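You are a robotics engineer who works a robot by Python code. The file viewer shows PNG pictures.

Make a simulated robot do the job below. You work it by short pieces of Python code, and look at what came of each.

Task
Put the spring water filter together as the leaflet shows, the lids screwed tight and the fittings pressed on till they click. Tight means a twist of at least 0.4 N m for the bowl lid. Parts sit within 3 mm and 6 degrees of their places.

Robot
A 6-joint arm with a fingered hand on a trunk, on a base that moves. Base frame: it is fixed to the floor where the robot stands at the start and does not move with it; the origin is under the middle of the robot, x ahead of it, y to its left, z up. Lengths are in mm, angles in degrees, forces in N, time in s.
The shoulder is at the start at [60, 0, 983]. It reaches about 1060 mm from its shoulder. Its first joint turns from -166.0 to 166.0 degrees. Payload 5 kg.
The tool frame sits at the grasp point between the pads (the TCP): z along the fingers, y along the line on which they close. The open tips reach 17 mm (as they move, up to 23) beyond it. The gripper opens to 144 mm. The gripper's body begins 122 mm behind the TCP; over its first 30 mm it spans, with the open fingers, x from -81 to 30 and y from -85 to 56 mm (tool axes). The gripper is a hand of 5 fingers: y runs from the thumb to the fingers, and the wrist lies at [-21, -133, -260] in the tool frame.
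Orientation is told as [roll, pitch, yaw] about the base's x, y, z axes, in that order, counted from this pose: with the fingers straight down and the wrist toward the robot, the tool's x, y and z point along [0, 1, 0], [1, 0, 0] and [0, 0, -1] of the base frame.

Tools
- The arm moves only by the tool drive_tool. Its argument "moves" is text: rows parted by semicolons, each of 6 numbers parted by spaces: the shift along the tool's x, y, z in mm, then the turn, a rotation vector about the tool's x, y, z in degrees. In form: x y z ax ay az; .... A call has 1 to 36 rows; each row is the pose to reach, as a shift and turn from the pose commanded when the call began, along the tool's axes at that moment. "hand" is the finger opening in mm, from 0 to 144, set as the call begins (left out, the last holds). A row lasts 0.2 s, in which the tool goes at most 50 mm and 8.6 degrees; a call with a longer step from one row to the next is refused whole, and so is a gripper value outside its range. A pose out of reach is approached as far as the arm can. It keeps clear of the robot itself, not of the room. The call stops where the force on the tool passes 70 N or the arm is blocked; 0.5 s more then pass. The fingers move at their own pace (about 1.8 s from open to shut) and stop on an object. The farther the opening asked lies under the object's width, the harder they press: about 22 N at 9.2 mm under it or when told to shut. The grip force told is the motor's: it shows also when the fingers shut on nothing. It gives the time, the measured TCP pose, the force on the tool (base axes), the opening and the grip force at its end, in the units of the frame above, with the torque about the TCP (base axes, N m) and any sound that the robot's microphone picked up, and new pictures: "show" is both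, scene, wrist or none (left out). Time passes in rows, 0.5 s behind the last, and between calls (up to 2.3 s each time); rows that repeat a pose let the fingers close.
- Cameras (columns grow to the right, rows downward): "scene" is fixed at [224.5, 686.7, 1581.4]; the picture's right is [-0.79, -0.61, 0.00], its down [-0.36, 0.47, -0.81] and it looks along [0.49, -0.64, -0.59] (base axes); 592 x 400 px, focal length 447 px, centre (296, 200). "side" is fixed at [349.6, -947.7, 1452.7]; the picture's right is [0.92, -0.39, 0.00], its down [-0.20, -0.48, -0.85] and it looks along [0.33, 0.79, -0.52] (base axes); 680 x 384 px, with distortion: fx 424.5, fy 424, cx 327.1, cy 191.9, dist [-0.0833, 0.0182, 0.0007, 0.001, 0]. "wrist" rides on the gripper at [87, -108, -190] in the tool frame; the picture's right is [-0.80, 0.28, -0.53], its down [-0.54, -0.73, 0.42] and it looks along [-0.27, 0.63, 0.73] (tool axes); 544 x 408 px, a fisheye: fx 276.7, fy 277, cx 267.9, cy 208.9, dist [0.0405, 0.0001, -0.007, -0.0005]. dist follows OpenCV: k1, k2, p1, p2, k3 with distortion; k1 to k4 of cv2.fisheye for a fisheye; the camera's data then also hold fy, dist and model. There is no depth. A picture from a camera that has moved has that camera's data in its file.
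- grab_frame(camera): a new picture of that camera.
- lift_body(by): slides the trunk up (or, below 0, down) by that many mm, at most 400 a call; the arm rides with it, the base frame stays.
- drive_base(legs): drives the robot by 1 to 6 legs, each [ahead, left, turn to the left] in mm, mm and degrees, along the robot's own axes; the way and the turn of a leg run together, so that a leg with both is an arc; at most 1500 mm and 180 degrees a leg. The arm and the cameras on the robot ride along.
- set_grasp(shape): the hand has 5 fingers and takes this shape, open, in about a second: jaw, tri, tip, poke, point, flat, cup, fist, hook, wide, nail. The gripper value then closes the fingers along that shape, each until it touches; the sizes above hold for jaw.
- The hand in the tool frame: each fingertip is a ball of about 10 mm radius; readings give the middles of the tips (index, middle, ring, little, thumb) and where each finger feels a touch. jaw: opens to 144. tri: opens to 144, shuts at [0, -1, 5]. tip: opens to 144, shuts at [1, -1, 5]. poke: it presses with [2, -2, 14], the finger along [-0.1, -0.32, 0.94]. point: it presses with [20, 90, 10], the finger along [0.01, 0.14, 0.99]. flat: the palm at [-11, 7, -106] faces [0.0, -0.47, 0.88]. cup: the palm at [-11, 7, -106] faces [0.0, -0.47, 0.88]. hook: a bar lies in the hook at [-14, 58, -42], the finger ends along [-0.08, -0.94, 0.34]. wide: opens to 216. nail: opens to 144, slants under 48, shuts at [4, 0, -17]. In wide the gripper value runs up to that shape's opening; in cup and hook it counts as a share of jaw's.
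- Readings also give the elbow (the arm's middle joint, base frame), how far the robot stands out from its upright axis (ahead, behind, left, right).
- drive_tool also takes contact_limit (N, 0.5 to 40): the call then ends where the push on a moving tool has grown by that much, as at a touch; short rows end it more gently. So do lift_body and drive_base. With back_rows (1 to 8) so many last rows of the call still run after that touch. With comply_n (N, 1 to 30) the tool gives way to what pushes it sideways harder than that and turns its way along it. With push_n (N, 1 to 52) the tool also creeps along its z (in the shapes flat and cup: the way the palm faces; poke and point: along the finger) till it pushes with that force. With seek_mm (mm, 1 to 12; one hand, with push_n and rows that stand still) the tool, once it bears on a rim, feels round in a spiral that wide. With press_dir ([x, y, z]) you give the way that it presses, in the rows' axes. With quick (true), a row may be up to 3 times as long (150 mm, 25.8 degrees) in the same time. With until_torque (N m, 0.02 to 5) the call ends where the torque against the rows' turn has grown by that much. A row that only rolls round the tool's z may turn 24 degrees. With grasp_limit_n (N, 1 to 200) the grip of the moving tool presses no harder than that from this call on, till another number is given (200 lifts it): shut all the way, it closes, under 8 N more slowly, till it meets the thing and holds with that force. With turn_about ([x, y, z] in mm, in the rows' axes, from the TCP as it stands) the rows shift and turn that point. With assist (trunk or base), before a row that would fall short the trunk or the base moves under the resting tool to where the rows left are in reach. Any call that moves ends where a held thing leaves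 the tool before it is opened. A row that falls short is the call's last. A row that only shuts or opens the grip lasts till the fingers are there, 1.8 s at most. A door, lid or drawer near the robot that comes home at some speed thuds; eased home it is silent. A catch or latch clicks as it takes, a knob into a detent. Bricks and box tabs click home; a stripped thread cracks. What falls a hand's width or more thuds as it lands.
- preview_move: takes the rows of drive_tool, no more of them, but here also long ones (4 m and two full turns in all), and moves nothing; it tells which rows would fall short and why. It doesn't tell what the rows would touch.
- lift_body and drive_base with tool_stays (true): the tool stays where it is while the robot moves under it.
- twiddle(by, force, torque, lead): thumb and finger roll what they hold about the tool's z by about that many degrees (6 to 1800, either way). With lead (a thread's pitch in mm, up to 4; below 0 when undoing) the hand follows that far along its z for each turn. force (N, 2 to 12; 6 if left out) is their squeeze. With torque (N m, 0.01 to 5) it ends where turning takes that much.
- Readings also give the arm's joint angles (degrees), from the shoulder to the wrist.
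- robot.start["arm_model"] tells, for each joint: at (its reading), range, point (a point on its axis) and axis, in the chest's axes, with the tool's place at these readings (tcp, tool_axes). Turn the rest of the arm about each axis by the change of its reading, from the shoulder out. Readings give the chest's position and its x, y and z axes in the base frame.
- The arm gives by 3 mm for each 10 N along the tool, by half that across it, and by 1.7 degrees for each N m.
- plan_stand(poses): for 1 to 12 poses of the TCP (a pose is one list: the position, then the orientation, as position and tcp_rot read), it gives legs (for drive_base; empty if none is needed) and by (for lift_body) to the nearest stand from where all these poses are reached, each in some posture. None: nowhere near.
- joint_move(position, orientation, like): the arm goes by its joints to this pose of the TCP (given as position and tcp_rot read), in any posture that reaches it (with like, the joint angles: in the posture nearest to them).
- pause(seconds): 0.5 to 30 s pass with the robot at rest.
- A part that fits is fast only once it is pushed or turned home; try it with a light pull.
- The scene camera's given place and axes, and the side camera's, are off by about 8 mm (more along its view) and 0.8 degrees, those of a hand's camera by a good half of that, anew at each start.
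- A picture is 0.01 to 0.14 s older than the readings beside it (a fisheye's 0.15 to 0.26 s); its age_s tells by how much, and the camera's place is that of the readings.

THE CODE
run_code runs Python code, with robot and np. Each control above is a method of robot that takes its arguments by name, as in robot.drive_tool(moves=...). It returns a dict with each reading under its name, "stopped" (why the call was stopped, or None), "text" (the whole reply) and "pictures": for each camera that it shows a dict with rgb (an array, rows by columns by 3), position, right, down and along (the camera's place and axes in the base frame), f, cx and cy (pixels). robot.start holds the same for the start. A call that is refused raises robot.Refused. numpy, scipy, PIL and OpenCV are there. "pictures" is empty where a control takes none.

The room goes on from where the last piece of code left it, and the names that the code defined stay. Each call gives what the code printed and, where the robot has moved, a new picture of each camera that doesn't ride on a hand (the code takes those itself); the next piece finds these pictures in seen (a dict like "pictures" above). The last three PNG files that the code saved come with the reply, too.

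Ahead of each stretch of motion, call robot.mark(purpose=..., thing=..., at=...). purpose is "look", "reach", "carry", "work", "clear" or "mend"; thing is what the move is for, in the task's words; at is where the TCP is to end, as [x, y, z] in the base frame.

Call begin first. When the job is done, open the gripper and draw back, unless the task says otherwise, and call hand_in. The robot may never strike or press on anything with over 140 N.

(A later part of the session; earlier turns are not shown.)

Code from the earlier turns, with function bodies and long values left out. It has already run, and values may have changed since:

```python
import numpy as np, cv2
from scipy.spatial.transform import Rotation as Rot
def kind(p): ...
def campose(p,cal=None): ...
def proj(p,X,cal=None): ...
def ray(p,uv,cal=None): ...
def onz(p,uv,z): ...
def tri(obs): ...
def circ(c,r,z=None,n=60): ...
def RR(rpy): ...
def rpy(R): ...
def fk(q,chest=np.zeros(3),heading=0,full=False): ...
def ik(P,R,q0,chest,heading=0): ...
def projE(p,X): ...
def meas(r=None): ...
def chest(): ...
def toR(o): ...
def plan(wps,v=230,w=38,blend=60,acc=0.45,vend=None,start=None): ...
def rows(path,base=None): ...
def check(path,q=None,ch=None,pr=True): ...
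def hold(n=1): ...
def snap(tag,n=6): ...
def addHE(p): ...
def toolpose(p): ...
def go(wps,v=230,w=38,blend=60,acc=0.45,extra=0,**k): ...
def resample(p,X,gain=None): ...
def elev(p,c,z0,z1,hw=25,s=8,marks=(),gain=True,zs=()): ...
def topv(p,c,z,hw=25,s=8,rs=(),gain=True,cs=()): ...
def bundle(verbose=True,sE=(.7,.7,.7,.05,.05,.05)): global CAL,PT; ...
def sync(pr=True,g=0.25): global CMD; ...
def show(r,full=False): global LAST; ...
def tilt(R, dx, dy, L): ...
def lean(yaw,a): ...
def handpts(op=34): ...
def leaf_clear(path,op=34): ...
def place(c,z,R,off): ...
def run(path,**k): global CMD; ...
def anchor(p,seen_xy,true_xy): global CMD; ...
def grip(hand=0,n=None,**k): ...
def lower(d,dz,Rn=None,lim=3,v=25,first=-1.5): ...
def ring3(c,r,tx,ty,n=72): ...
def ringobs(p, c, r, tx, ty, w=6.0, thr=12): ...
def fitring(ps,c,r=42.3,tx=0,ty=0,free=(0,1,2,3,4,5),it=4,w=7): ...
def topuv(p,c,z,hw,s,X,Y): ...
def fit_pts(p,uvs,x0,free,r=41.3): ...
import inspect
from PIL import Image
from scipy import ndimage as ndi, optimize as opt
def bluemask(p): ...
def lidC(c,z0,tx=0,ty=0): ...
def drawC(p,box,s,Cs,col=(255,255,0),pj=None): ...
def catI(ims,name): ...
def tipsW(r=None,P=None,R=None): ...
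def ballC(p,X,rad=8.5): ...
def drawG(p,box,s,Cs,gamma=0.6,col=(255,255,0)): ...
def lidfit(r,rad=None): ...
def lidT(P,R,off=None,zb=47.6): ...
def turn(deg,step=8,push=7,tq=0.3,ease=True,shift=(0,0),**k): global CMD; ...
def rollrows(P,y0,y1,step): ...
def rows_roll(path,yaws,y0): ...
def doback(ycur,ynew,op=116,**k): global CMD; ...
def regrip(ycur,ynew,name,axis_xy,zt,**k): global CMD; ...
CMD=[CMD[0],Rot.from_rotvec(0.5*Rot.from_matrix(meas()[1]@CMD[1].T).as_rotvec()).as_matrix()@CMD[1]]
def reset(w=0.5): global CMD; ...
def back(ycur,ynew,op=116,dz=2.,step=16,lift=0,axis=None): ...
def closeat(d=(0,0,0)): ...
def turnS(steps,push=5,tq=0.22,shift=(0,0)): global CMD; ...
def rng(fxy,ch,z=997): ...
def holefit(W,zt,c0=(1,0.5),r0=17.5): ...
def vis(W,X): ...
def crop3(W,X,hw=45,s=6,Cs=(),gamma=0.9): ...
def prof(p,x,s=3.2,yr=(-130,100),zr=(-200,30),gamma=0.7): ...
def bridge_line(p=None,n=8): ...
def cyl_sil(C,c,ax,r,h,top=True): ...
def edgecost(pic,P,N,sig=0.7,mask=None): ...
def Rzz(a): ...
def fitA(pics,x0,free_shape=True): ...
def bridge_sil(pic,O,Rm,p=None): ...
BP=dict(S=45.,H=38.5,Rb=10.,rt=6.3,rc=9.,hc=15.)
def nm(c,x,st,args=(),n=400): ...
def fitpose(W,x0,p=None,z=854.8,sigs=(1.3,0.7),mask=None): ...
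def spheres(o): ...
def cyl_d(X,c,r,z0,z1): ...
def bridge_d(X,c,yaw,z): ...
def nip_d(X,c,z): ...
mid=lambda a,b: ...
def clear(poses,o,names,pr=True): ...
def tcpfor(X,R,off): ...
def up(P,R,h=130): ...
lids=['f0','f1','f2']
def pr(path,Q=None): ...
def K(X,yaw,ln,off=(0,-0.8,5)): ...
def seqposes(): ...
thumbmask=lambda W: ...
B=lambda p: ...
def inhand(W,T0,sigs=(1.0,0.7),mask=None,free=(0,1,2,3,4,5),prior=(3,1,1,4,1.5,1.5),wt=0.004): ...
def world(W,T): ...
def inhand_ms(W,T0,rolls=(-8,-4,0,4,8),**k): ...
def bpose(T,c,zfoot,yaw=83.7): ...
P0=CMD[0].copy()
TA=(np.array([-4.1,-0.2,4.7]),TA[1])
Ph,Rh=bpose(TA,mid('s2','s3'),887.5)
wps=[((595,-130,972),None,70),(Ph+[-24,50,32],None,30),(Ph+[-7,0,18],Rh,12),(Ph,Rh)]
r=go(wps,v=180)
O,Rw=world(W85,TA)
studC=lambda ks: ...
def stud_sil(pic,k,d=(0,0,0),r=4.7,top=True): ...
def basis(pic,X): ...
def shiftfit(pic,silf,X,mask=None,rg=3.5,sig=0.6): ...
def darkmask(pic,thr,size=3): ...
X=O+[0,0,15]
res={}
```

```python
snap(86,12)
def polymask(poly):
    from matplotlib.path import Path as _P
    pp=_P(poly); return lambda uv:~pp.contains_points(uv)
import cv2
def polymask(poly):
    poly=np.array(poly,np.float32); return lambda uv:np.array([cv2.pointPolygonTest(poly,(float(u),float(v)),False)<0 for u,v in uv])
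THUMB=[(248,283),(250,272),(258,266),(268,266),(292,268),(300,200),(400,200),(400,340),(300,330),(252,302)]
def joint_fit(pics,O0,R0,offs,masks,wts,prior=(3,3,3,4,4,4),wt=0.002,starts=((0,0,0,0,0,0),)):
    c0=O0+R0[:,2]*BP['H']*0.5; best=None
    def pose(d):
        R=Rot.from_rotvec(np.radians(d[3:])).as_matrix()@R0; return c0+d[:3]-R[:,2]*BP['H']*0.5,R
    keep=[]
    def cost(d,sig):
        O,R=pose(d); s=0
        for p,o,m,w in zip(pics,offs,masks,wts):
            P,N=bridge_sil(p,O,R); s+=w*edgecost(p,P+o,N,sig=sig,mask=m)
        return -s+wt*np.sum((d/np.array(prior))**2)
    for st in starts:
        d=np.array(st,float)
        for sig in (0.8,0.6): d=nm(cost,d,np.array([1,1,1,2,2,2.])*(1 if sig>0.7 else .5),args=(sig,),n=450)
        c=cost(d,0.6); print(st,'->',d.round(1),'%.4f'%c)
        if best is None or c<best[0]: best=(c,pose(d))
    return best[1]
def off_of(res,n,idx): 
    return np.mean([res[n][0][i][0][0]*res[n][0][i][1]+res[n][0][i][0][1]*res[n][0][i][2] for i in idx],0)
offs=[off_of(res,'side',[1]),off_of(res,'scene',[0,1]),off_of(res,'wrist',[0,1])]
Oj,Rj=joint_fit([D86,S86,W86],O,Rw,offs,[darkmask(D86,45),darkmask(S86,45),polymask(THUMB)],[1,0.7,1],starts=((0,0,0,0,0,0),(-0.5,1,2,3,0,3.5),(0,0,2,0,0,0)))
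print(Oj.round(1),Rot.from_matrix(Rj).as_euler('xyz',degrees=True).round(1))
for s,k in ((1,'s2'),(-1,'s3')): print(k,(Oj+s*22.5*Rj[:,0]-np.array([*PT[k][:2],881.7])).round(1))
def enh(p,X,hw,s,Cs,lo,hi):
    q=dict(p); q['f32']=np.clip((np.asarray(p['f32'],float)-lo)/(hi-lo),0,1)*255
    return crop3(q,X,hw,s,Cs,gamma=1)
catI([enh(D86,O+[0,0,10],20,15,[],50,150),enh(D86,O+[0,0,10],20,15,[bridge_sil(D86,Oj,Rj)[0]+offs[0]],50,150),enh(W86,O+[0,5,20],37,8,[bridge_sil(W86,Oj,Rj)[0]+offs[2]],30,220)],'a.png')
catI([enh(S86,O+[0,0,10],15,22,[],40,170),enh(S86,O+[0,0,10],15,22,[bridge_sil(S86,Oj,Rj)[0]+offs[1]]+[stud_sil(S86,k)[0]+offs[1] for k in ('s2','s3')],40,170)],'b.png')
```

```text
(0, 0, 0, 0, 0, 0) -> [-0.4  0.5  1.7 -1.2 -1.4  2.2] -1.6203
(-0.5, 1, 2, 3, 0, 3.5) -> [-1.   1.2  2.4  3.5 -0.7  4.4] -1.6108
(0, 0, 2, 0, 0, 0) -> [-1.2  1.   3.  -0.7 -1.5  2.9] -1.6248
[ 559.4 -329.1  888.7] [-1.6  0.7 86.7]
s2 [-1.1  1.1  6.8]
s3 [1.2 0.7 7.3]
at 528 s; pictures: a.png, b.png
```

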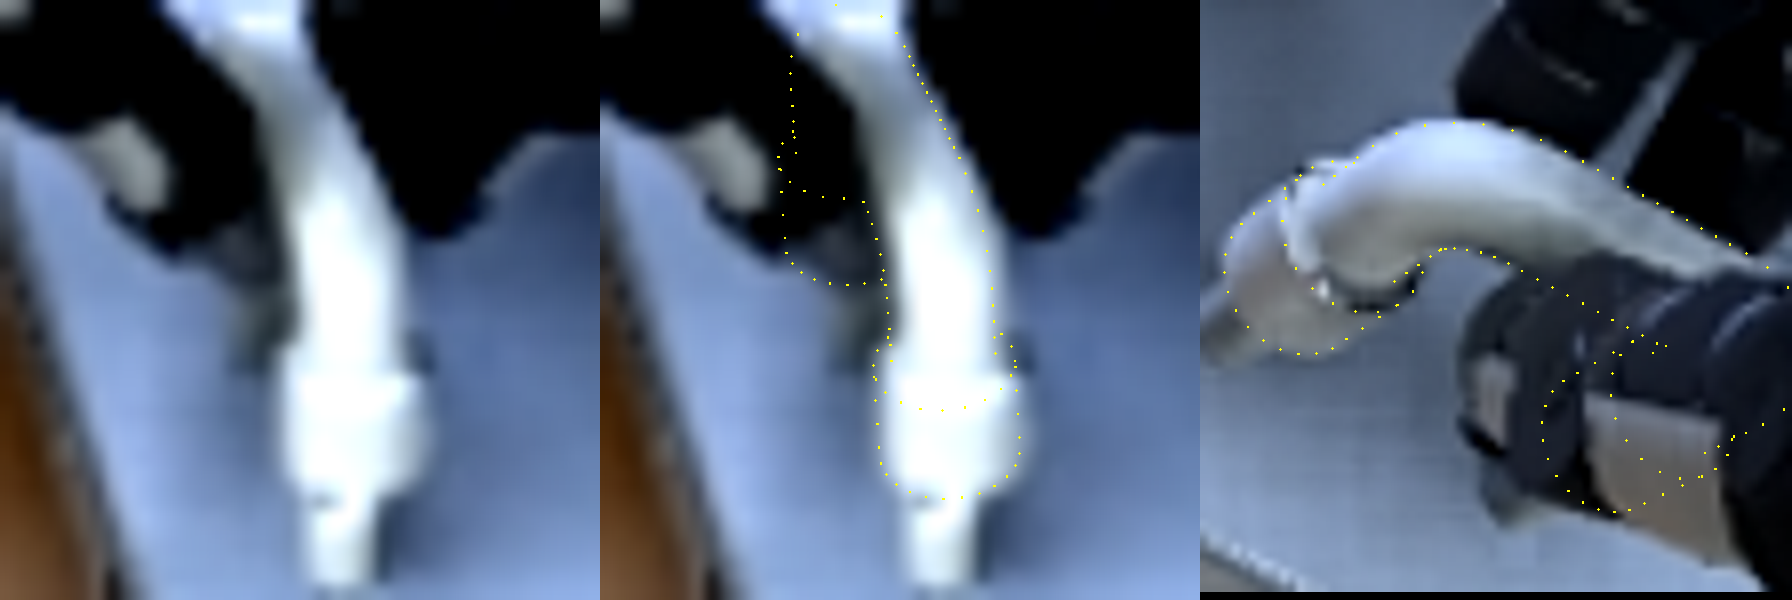

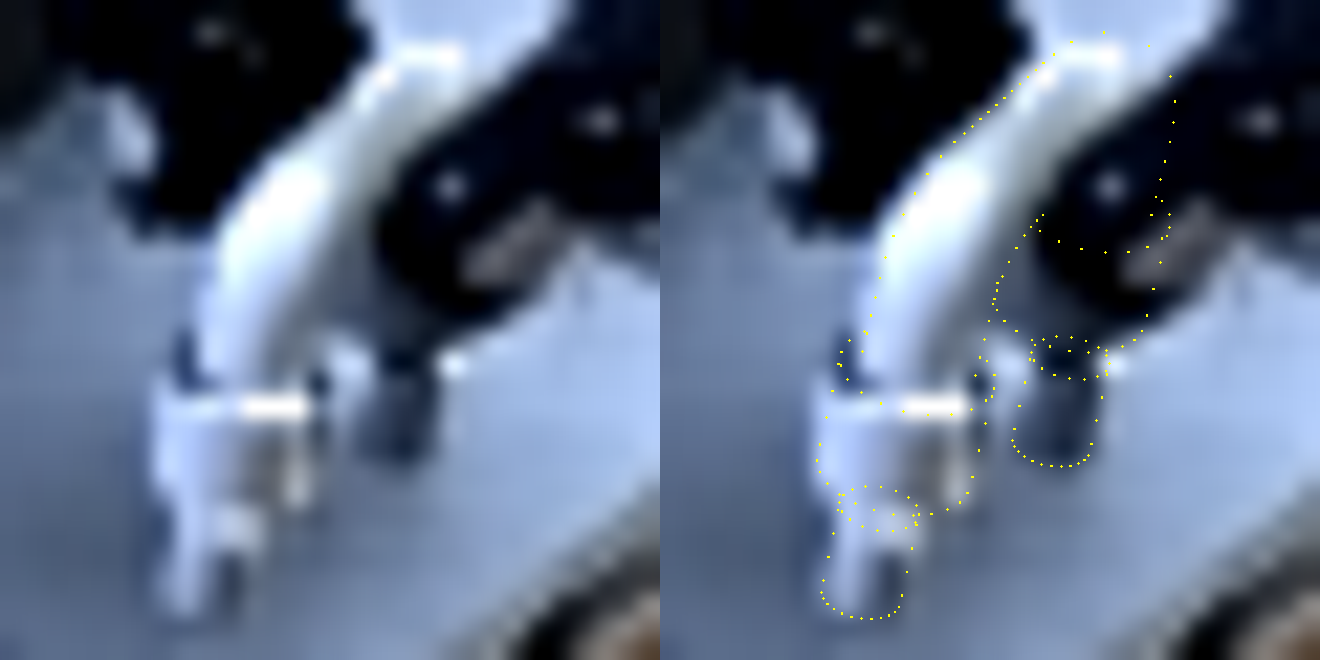

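```python
def adjust(c,rotv,d):
    """new CMD-frame pose: turn about world point c by rotation vector (deg), then shift"""
    Rr=Rot.from_rotvec(np.radians(rotv)).as_matrix(); return c+Rr@(CMD[0]-c)+np.array(d,float),Rr@CMD[1]
P0=CMD[0].copy(); feet=CMD[0]+CMD[1]@TA[0]-[0,0,BP['H']]
Pn,Rn=adjust(feet,[0,0.6,-3.2],[-0.3,-0.7,0]); print(P0,Pn,rpy(Rn))
clear([(Pn+[0,0,-z],Rn) for z in (0,10,20)],11,lids)
z0=meas()[0][2]
r=lower((Pn-P0)[:2],-22,Rn=Rn,lim=4,v=14,first=-1.0)
print('went down %.1f'%(z0-meas()[0][2]))
snap(87,8)
catI([enh(D87,O+[0,0,0],20,15,[stud_sil(D87,'s3')[0]],50,170),enh(S87,O+[0,0,0],15,20,[stud_sil(S87,k)[0]+offs[1] for k in ('s2','s3')],40,170),enh(W87,O+[0,5,10],37,8,[stud_sil(W87,'s2')[0]],30,220)],'a.png')
```

```text
[ 559.42 -325.89  928.99] [ 559.79 -326.61  928.99] [-0.81 -7.24 -8.78]
    [('f1', (6.1, 'mid2', 2)), ('f0', (19.8, 'idx2', 2)), ('f2', (92.4, 'shell', 2))]
STOP stopped in row 8: the force on the tool changed by as much as was asked; the commanded pose now lies on the row's line, as far along as the tool got | t=530.5 position=[560.3, -325.2, 923.1] tcp_rot=[-0.7, -7.5, -8.7] contact_f=[0.0, -1.2, 0.9] wrist_tor=[-0.01, -0.02, 0.01] opening=9.1 grip_forc=21.8 {'touch': [[12.2, 6.0, 4.3], [-12.4, 7.0, 4.6], None, None, [-0.3, -6.7, 4.6]], 'stopped in row 8': "the force on the tool changed by as much as was asked; the commanded pose now lies on the row's line, as far along as the tool got"}
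    cmd [ 559.8 -326.6  923. ] [-0.81 -7.24 -8.78] | cam-cmd [-0.1  1.1  0.2] [-0.07 -0.09  0.1 ] read-cmd [0.5 1.4 0.1]
went down 5.3
at 530 s; pictures: scene, side, a.png
```

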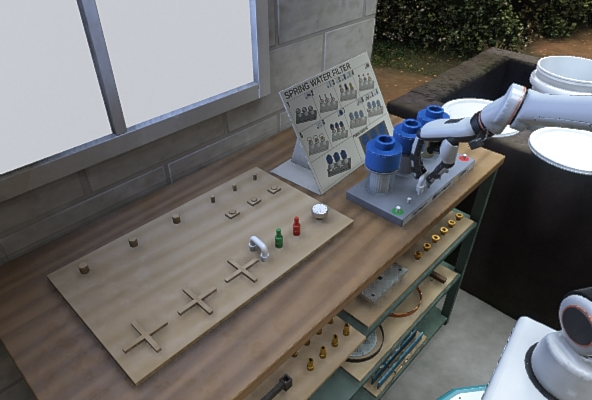

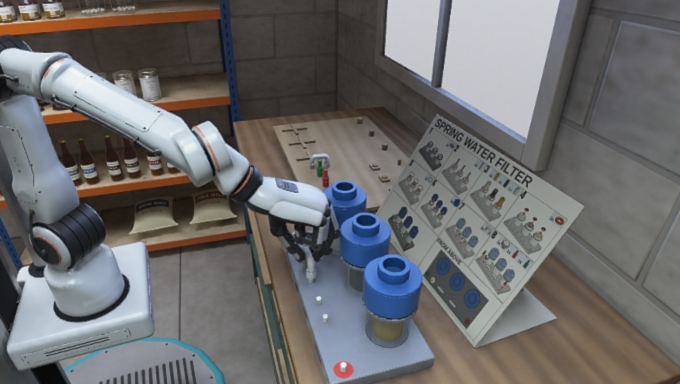

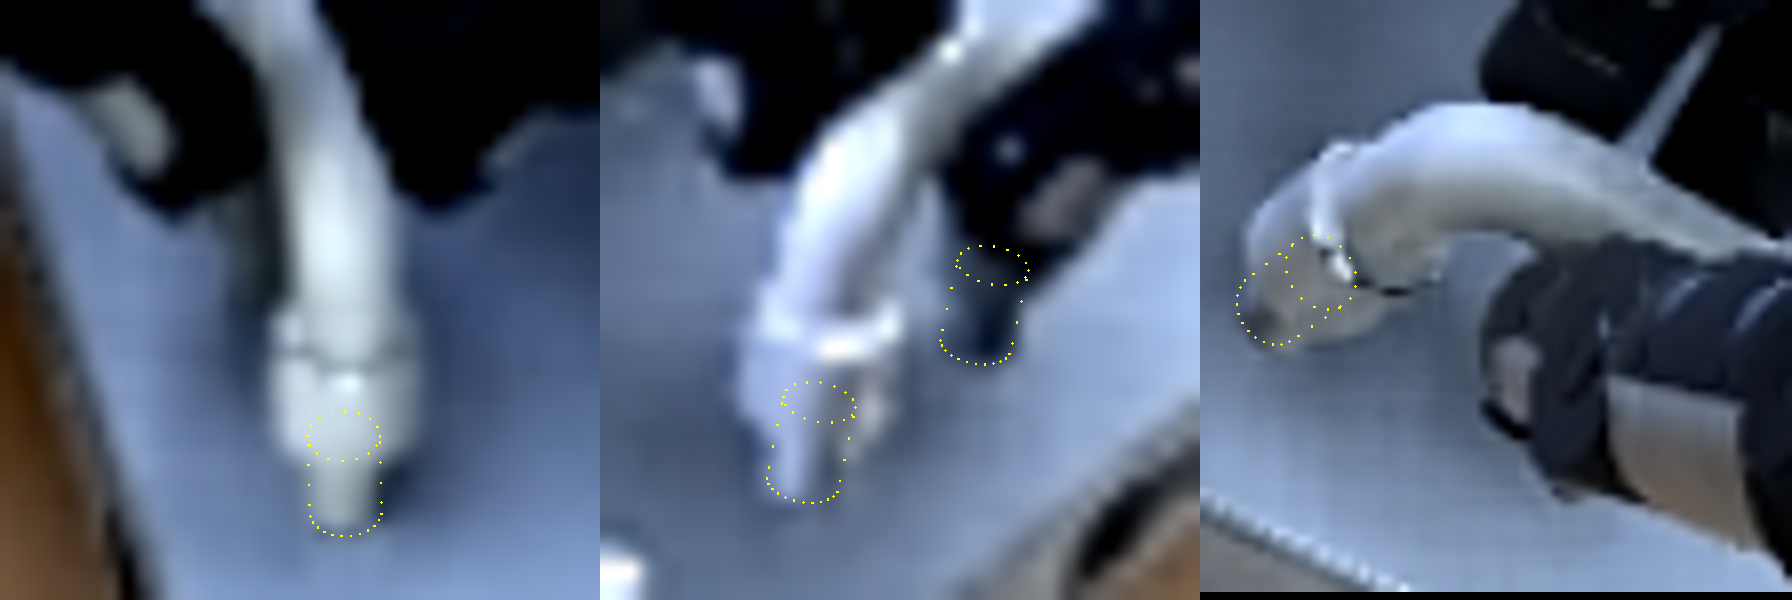

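```python
def stud_off(pic,ks,top=True):
    L=[shiftfit(pic,lambda d,k=k:stud_sil(pic,k,d,top=top),np.array([*PT[k][:2],875.]),rg=2.5) for k in ks]
    print('   stud offs',[x[0].round(2) for x in L]); return np.mean([x[0][0]*x[1]+x[0][1]*x[2] for x in L],0)
offs87=[offs[0],offs[1],stud_off(W87,['s1','s1','s0'])]
O0=np.array([*mid('s2','s3'),882.]); 
Oj,Rj=joint_fit([D87,S87,W87],O0,Rzz(83.7),offs87,[darkmask(D87,45),darkmask(S87,45),polymask(THUMB)],[1,0.7,1],starts=((0,0,0,0,0,0),(0,1.5,0,0,0,0),(0,1.5,1.5,0,0,0)))
print(Oj.round(1),Rot.from_matrix(Rj).as_euler('xyz',degrees=True).round(1))
for s,k in ((1,'s2'),(-1,'s3')): print(k,(Oj+s*22.5*Rj[:,0]-np.array([*PT[k][:2],881.7])).round(1))
catI([enh(D87,O+[0,0,0],20,15,[bridge_sil(D87,Oj,Rj)[0]+offs87[0]],50,170),enh(S87,O+[0,0,0],15,20,[bridge_sil(S87,Oj,Rj)[0]+offs87[1]],40,170),enh(W87,O+[0,25,10],45,7,[bridge_sil(W87,Oj,Rj)[0]+offs87[2],stud_sil(W87,'s2')[0]+offs87[2],stud_sil(W87,'s1')[0]+offs87[2]],30,220)],'a.png')
```

```text
stud offs [array([ 0.63, -0.43]), array([ 0.63, -0.43]), array([ 0.41, -0.79])]
(0, 0, 0, 0, 0, 0) -> [ 0.4  2.   0.8 -0.1  0.7 -0.8] -1.5288
(0, 1.5, 0, 0, 0, 0) -> [ 1.   1.9  0.5 -0.4  0.3 -0.6] -1.5295
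(0, 1.5, 1.5, 0, 0, 0) -> [ 0.6  2.1  1.4 -1.  -0.7 -0.5] -1.5390
[ 560.3 -328.2  883.4] [-0.8  0.9 83.2]
s2 [1.1 1.9 1.4]
s3 [0.7 1.8 2.1]
at 530 s; pictures: a.png
```

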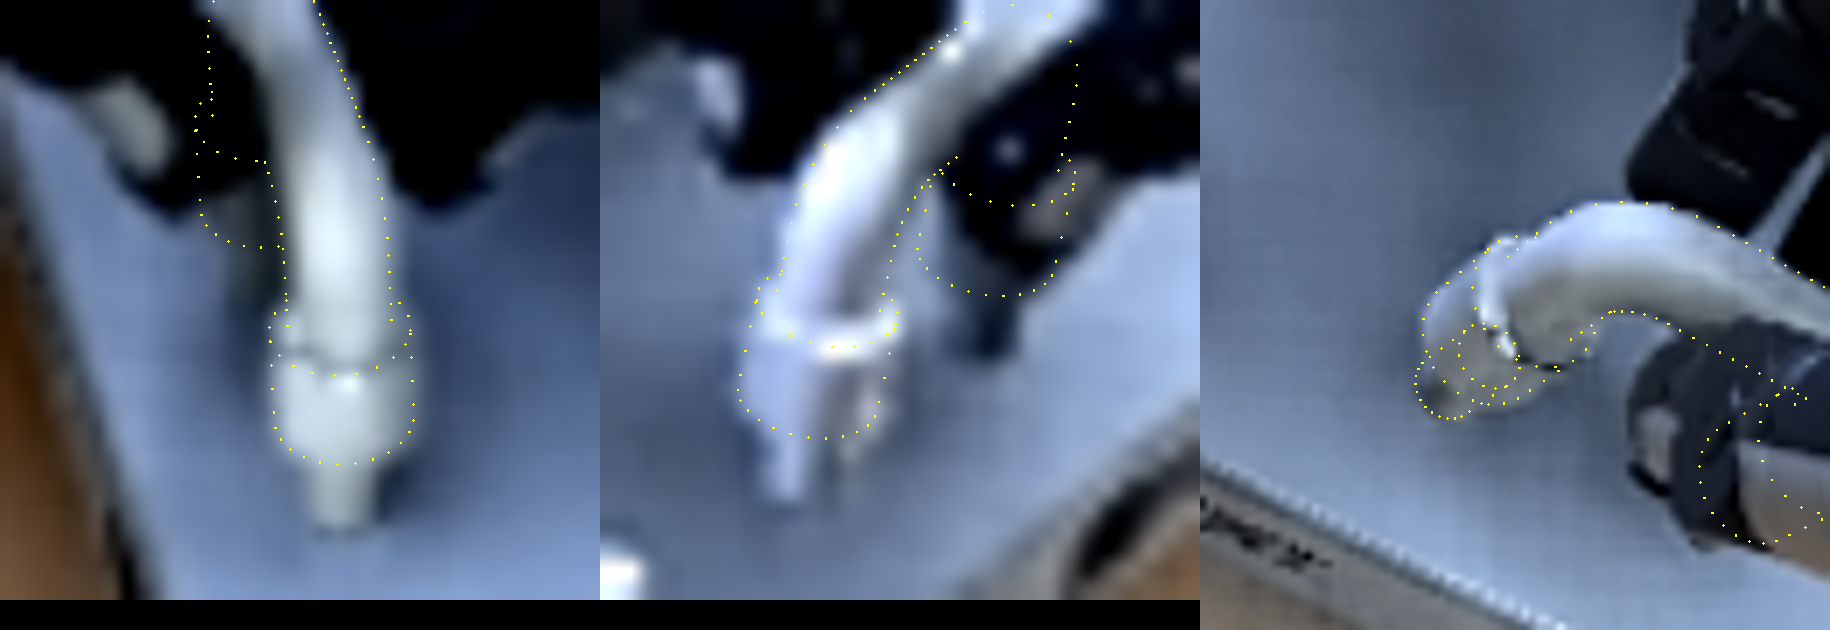

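```python
z0=meas()[0][2]
r=lower((-0.8,-1.9),-16,lim=5,v=12,first=0.8)
print('went down %.1f'%(z0-meas()[0][2]))
snap(88,8)
catI([enh(D88,O+[0,0,0],20,15,[stud_sil(D88,'s3')[0]],50,170),enh(S88,O+[0,0,0],15,20,[stud_sil(S88,k)[0]+offs[1] for k in ('s2','s3')],40,170),enh(W88,O+[0,5,10],37,8,[stud_sil(W88,'s2')[0]],30,220)],'a.png')
```

```text
STOP stopped in row 10: the force on the tool changed by as much as was asked; the commanded pose now lies on the row's line, as far along as the tool got | t=533.0 position=[558.4, -327.8, 910.3] tcp_rot=[-0.7, -7.3, -8.5] contact_f=[-2.2, 3.6, 0.6] wrist_tor=[0.0, -0.01, 0.03] opening=9.1 grip_forc=22.0 {'touch': [[12.2, 5.6, 3.7], [-11.9, 6.3, 3.8], None, None, [1.8, -7.9, 5.0]], 'heard': 'snap', 'stopped in row 10': "the force on the tool changed by as much as was asked; the commanded pose now lies on the row's line, as far along as the tool got"}
    cmd [ 559.  -328.2  910.3] [-0.82 -7.27 -8.74] | cam-cmd [-0.8  0.5  0.4] [0.05 0.03 0.08] read-cmd [-0.6  0.4  0. ]
went down 12.8
at 533 s; pictures: scene, side, a.png
```

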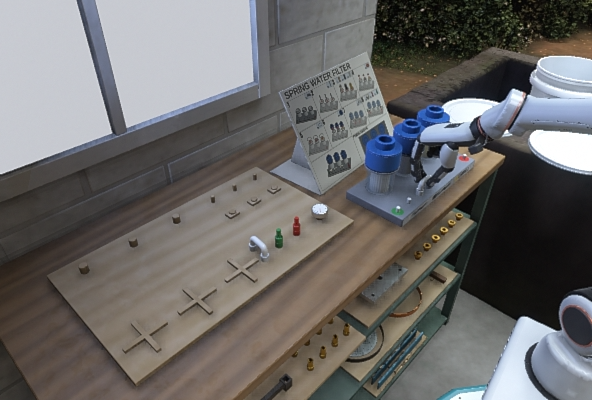

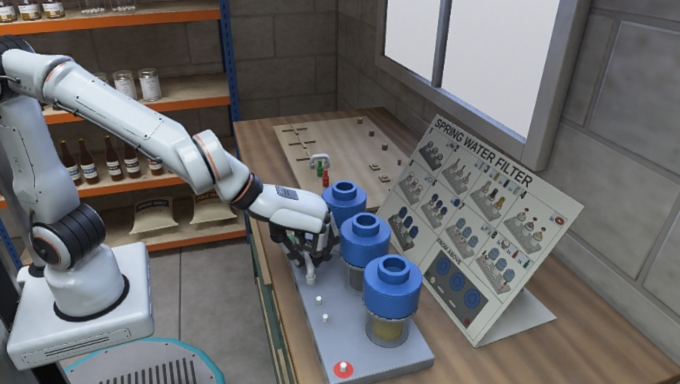

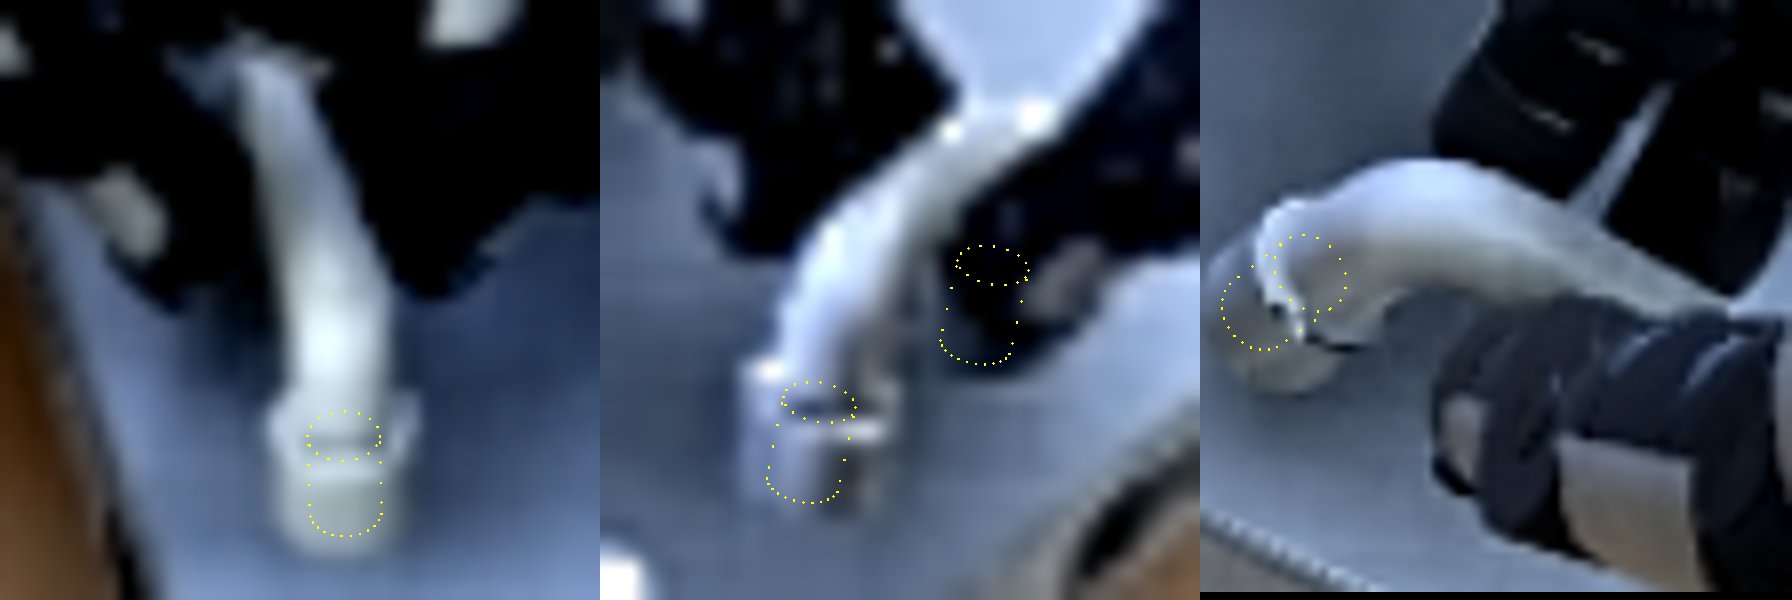

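```python
def press_pull(name,F=15,pull=6,lat=(0,0)):
    global CMD
    robot.mark(purpose='work',thing=name,at=CMD[0].round(0).tolist())
    z0=meas()[0][2]; P=CMD[0].copy(); R=CMD[1]
    n=5; d=F*0.33+1.5
    path=[(P+np.array([lat[0]*min(1,(i+1)/2),lat[1]*min(1,(i+1)/2),-d*(i+1)/n]),R) for i in range(n)]
    r=run(path,contact_limit=F); print('    pressed %.1f'%(z0-meas()[0][2]))
    P2=CMD[0].copy(); Fz=r['contact_force'][2]
    top=P[2]+pull*0.33+0.8; n=4
    path=[(np.array([P2[0],P2[1],P2[2]+(top-P2[2])*(i+1)/n]),R) for i in range(n)]
    r=run(path+[path[-1]]); print('    pulled: z %+.1f'%(meas()[0][2]-z0),'force',r['contact_force'])
    return r
r=press_pull('first bridge',lat=(-0.4,0.7))
snap(89,6)
catI([enh(D89,O+[0,0,0],20,15,[stud_sil(D89,'s3')[0]],50,170),enh(S89,O+[0,0,0],15,20,[stud_sil(S89,k)[0]+offs[1] for k in ('s2','s3')],40,170),enh(W89,O+[0,5,10],37,8,[stud_sil(W89,'s2')[0]],30,220)],'a.png')
```

```text
ok | t=534.2 position=[558.6, -327.2, 908.9] tcp_rot=[-0.8, -7.6, -8.7] contact_f=[-2.3, 1.2, 9.8] wrist_tor=[0.03, -0.01, 0.06] opening=9.5 grip_forc=21.8 {'touch': [[11.9, 6.1, 4.0], [-11.6, 6.9, 3.7], None, None, [0.9, -8.2, 5.2]]}
    pressed 1.4
ok | t=535.4 position=[557.5, -329.4, 910.8] tcp_rot=[-0.8, -7.2, -8.6] contact_f=[0.5, -1.6, -5.3] wrist_tor=[0.01, 0.02, 0.0] opening=9.2 grip_forc=21.9 {'touch': [[12.2, 5.9, 4.4], [-12.1, 6.7, 3.9], None, None, [0.6, -7.7, 4.7]]}
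    pulled: z +0.5 force [0.5, -1.6, -5.3]
at 535 s; pictures: scene, side, a.png
```

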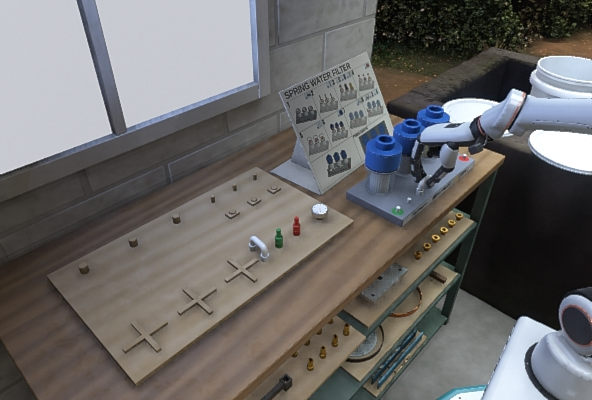

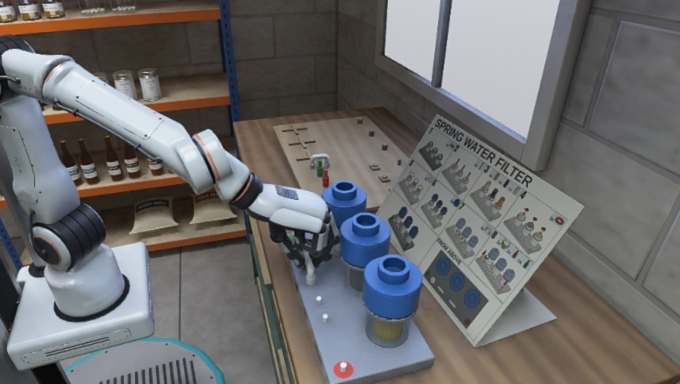

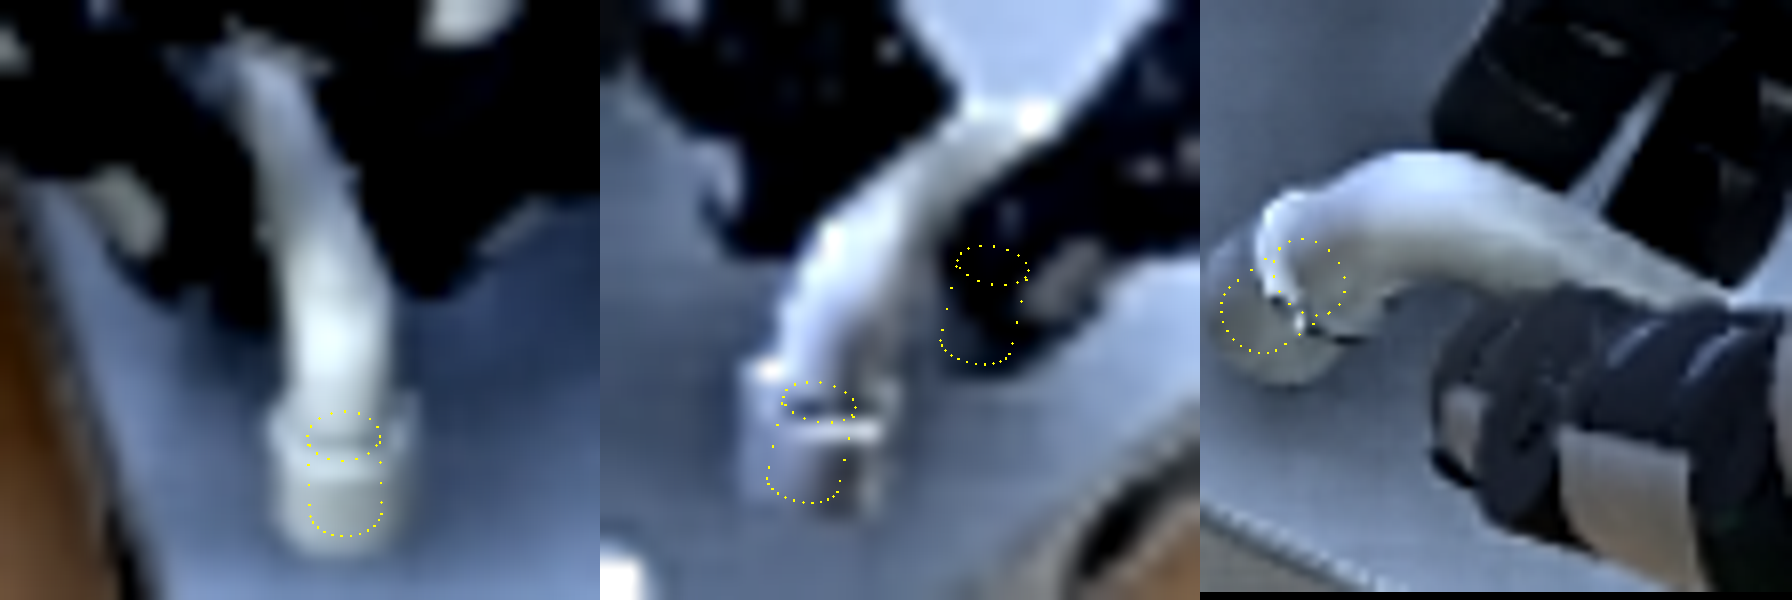

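```python
for ln in (5,7,9):
    for op in (21,24):
        kB=K([759.2,120,892.3],77.2,ln,(5,-1.2,5)); print(ln,op,end=''); clear(up(*kB),op,['grn','red'])
for ln in (1,3,5):
    for yw in (-6.3,-9):
        k2=K([*mid('s4','s5'),905.7],yw,ln,(5,-.8,5)); print('place',ln,yw,end=''); clear(up(*k2),19,lids+['A2'])
PB,RB_=K([759.2,120,892.3],77.2,8,(5,-1.2,5))
P0=meas()[0]; R0=CMD[1]
wps=[(P0+[-3,0,34],R0,12),(P0+[-22,25,66],lean(-5,8),25),((590,-130,985),lean(18,8),70),(PB+[-10,-20,80],lean(70,8),35),(PB+[0,0,36],RB_)]
path=plan(wps,v=200,w=40); Q=check(path); print(Q[:,1].min()); clear(path,21,lids+['grn','red','ga','A2','B']); pr(path)
print(robot.preview_move(moves=rows(path))['text'])
```

```text
5 21    [('grn', (8.4, 'th1', 0)), ('red', (58.8, 'th2', 0))]
5 24    [('grn', (7.0, 'th1', 0)), ('red', (57.3, 'th2', 0))]
7 21    [('grn', (7.4, 'th1', 0)), ('red', (57.0, 'th2', 0))]
7 24    [('grn', (5.9, 'th1', 0)), ('red', (55.4, 'th2', 0))]
9 21    [('grn', (6.4, 'th1', 0)), ('red', (55.0, 'th2', 0))]
9 24    [('grn', (5.0, 'th1', 0)), ('red', (53.6, 'th2', 0))]
place 1 -6.3    [('f1', (4.8, 'idx2', 6)), ('f2', (10.7, 'mid2', 6)), ('A2', (62.3, 'idx1', 0))]
place 1 -9    [('f1', (6.5, 'idx2', 0)), ('f2', (8.9, 'mid2', 0)), ('A2', (63.4, 'idx1', 0))]
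place 3 -6.3    [('f1', (5.9, 'idx2', 0)), ('f2', (11.7, 'mid2', 5)), ('A2', (62.4, 'idx1', 0))]
place 3 -9    [('f1', (7.6, 'idx2', 5)), ('f2', (10.0, 'mid2', 0)), ('A2', (63.4, 'idx1', 0))]
place 5 -6.3    [('f1', (7.1, 'idx2', 0)), ('f2', (12.7, 'mid2', 5)), ('A2', (62.5, 'idx1', 0))]
place 5 -9    [('f1', (8.7, 'idx2', 5)), ('f2', (11.2, 'mid2', 5)), ('A2', (63.5, 'idx1', 0))]
rows 18 err 0.0 maxstep [5. 9. 0. 9. 6. 8. 7.] min q5 36 min q3 64 end [  -3.   35.    0.   64.   20.   87. -110.]
-23.551243327171814
    [('f1', (4.2, 'mid2', 0)), ('A2', (7.0, 'mid1', 0)), ('f0', (14.0, 'mid2', 4))]
[ 557. -328.  922.] [-0.  0.  0.] 
[ 553. -326.  947.] [-0. -1. -0.] 
[ 540. -305.  971.] [-1. -7. -4.] 
[ 547. -268.  979.] [-1. -8. -0.] 
[ 559. -230.  980.] [-1. -8.  5.] 
[ 571. -192.  982.] [-1. -8. 10.] 
[ 584. -155.  983.] [-1. -8. 15.] 
[ 602. -119.  984.] [-1. -8. 21.] 
[622. -86. 983.] [-1. -8. 28.] 
[645. -53. 982.] [-1. -8. 36.] 
[668. -21. 981.] [-1. -8. 43.] 
[691.  11. 980.] [-1. -8. 51.] 
[714.  43. 979.] [-1. -8. 58.] 
[737.  76. 978.] [-1. -8. 65.] 
[754. 101. 966.] [-1. -7. 73.] 
[760. 112. 950.] [-0. -4. 80.] 
[763. 118. 938.] [ 0. -2. 84.] 
[764. 119. 933.] [ 1. -1. 86.] 
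every row is in reach
fingertips at the last pose, as now bent (base frame): [[754.0, 135.0, 931.0], [779.0, 131.0, 932.0], [794.0, 93.0, 1026.0], [811.0, 86.0, 1032.0], [761.0, 104.0, 928.0]]
at 535 s; pictures: scene, side
```

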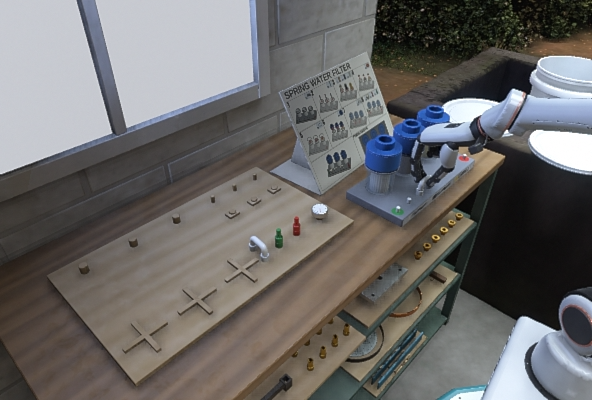

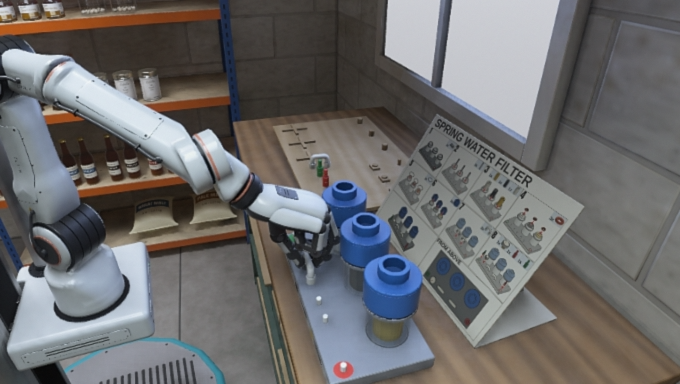

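```python
import types,dis,builtins
R0=np.array([[0,1,0],[1,0,0],[0,0,-1.]]).T
used=set()
def gl(code):
    s={i.argval for i in dis.get_instructions(code) if i.opname in('LOAD_GLOBAL','LOAD_NAME')}
    for c in code.co_consts:
        if isinstance(c,types.CodeType): s|=gl(c)
    return s
G=globals(); core=[RR,rpy,lean,tilt,place,plan,rows,check,ik,fk,chest,run,go,sync,hold,grip,lower,anchor,leaf_clear,snap,proj,projE,ray,onz,tri,campose,toolpose,topv,elev,resample,addHE,meas,show,toR,kind,circ,handpts]
for fn in core: used|=gl(fn.__code__)
print(sorted(n for n in used if n in G and not isinstance(G[n],(types.FunctionType,types.ModuleType,type))))
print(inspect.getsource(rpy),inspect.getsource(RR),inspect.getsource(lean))
print(rpy(CMD[1]),rpy(meas()[1]),LAST['tcp_rot'],rpy(RB_))
```

```text
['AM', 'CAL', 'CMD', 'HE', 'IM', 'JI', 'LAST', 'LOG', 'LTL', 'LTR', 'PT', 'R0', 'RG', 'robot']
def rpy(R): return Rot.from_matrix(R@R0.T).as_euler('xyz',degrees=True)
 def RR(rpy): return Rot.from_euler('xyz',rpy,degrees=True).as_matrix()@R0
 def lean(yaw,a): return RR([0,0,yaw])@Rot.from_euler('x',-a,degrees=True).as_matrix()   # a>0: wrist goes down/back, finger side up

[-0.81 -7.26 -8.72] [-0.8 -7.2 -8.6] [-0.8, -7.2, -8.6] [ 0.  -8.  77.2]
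at 535 s; pictures: none, as the robot has not moved
```

```python
P0=meas()[0]; Rc=CMD[1].copy()
wps=[(P0+[-3,0,34],Rc,12),(P0+[-22,25,66],lean(-5,8),25),((595,-130,985),lean(18,8),70),(PB+[-10,-20,80],lean(70,8),35),(PB+[0,0,36],RB_)]
start=(CMD[0]+[-1.0,0.3,-2],Rc)
path=plan(wps,v=200,w=40,start=start); Q=check(path); print(Q[:,1].min()); cl=clear(path,20,lids+['grn','red','ga','A2','B'])
pv=robot.preview_move(moves=rows([start]+path))['text']; print(pv)
if pv.startswith('every row') and cl[0][1][0]>3:
    robot.mark(purpose='clear',thing='first bridge',at=(P0+[-22,25,66]).round(0).tolist())
    r=run([start]*2,hand=21); print(r['fingertips'])
    robot.mark(purpose='reach',thing='second bridge',at=PB.round(0).tolist())
    r=go(wps,v=200,w=40)
    snap(90,5)
    x=fitpose(W90,[759.2,120,-12.8],mask=darkmask(W90,60)); print(x)
    crop3(W90,[759.2,110,885],75,6,[bridge_sil(W90,np.array([x[0],x[1],854.8]),Rzz(x[2]))[0],np.array(circ(PT['grn'][:2],5,906,n=16))]).save('a.png')
    Oa=np.array([*mid('s2','s3'),868.5])
    catI([enh(D90,Oa+[0,0,20],25,14,[bridge_sil(D90,Oa,Rzz(83.7))[0]],40,200),enh(S90,Oa+[0,0,20],18,19,[bridge_sil(S90,Oa,Rzz(83.7))[0]],40,200)],'b.png')
```

```text
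rows 17 err 0.0 maxstep [ 5.  7.  0. 10.  4.  6.  5.] min q5 38 min q3 64 end [  -3.   35.    0.   64.   20.   87. -110.]
-16.356639018099646
    [('A2', (4.8, 'mid1', 0)), ('f1', (5.1, 'mid2', 0)), ('f0', (9.2, 'mid2', 4))]
every row is in reach
fingertips at the last pose, as now bent (base frame): [[754.0, 135.0, 931.0], [779.0, 131.0, 932.0], [794.0, 93.0, 1026.0], [811.0, 86.0, 1032.0], [761.0, 104.0, 928.0]]
ok | t=536.4 position=[558.3, -325.7, 912.2] tcp_rot=[-0.8, -7.5, -8.7] contact_f=[0.5, 0.5, 0.7] wrist_tor=[-0.02, 0.0, 0.0] opening=21.7 grip_forc=0.1 {}
[[13.3, 18.6, 5.6], [-12.0, 20.6, 5.5], [-35.0, -7.3, -93.3], [-53.0, -7.6, -100.2], [-0.4, -20.8, 3.9]]
ok | t=540.8 position=[763.6, 120.7, 935.0] tcp_rot=[0.0, -7.9, 77.4] contact_f=[-0.1, -0.6, 0.6] wrist_tor=[-0.01, -0.01, 0.0] opening=23.4 grip_forc=0.1 {}
    cmd [764.2 119.4 933.4] [ 0.  -8.  77.2] | cam-cmd [0.6 1.8 1.4] [-0.01 -0.01  0.04] read-cmd [-0.6  1.3  1.6]
[758.98 121.43 -12.65]
at 541 s; pictures: scene, side, a.png, b.png
```

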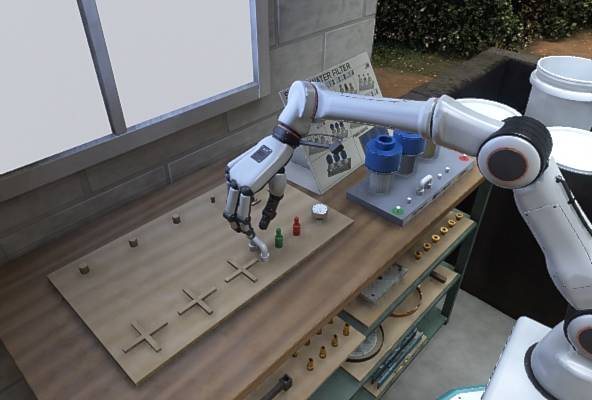

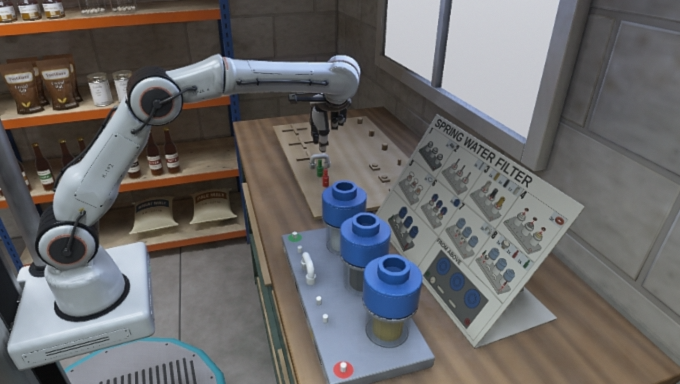

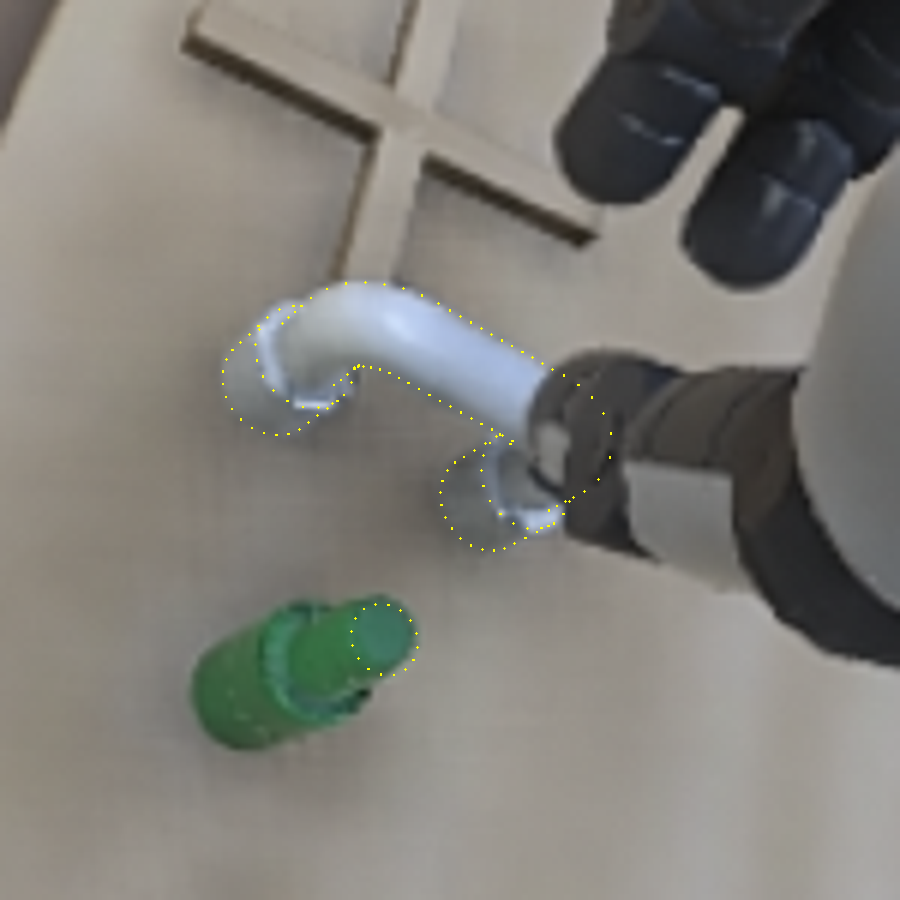

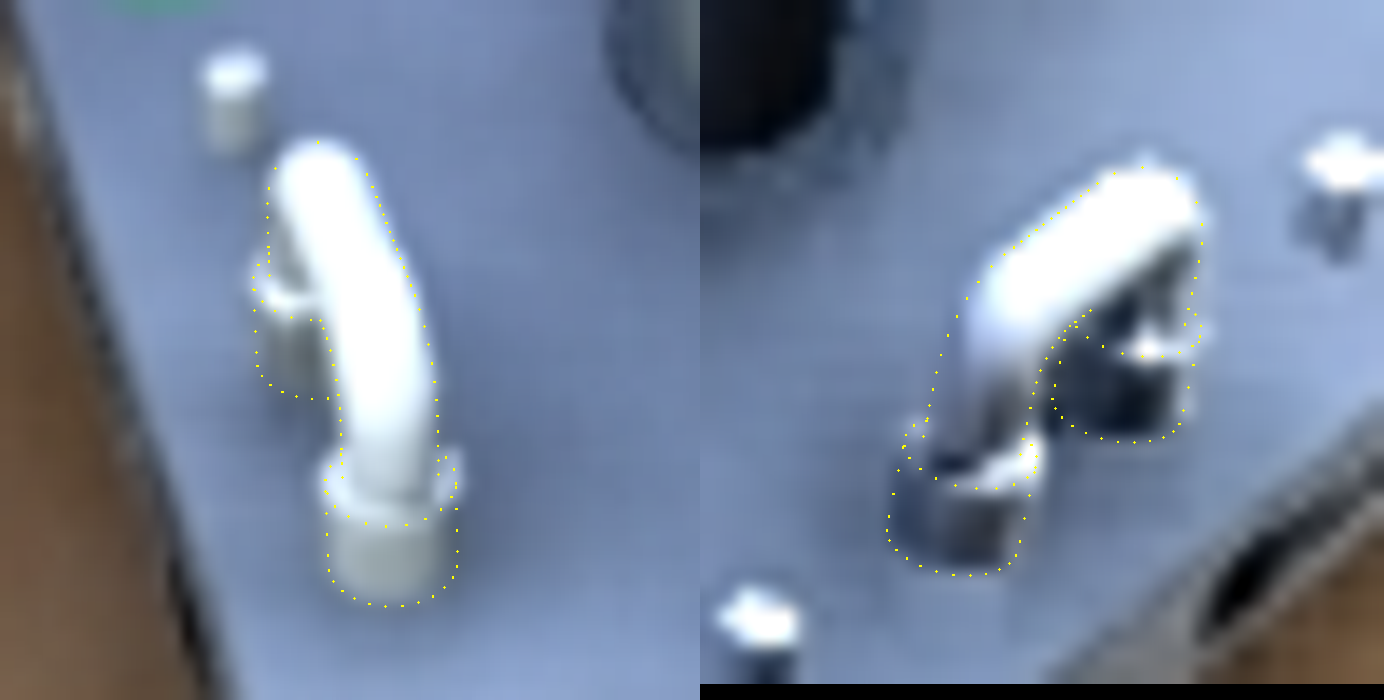

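```python
reset(1.0)
RB_=lean(77.3,8); PB=tcpfor([x[0],x[1],892.8],RB_,(4.5,-1.4,5))
r=go([(PB+[0,0,24],RB_),(PB,RB_)],v=60,blend=8)
snap(91,4)
x=fitpose(W91,[759.2,120.6,-12.7],mask=polymask([(238,290),(243,277),(256,273),(292,274),(300,200),(400,200),(400,340),(300,335),(242,312)])); print(x)
P,R=toolpose(W91); bt=R.T@(np.array([x[0],x[1],892])-P); print('bar in tool',bt)
crop3(W91,[759.2,105,885],70,7,[bridge_sil(W91,np.array([x[0],x[1],854.8]),Rzz(x[2]))[0],np.array(circ(PT['grn'][:2],5,906,n=16))]).save('a.png')
```

```text
reset [764.7 121.1 934.8] [-0.01 -7.99 77.24]
ok | t=542.2 position=[762.8, 118.5, 898.1] tcp_rot=[0.1, -7.9, 77.4] contact_f=[-0.1, 0.3, -0.8] wrist_tor=[0.03, 0.01, 0.0] opening=23.4 grip_forc=0.0 {}
    cmd [763.5 121.1 897.9] [ 0.  -8.  77.3] | cam-cmd [ 0.1 -2.2  0.9] [ 0.12  0.15 -0.01] read-cmd [-0.7 -2.6  0.2]
[759.88 122.7   -8.13]
bar in tool [4.5  1.86 7.2 ]
at 542 s; pictures: scene, side, a.png
```

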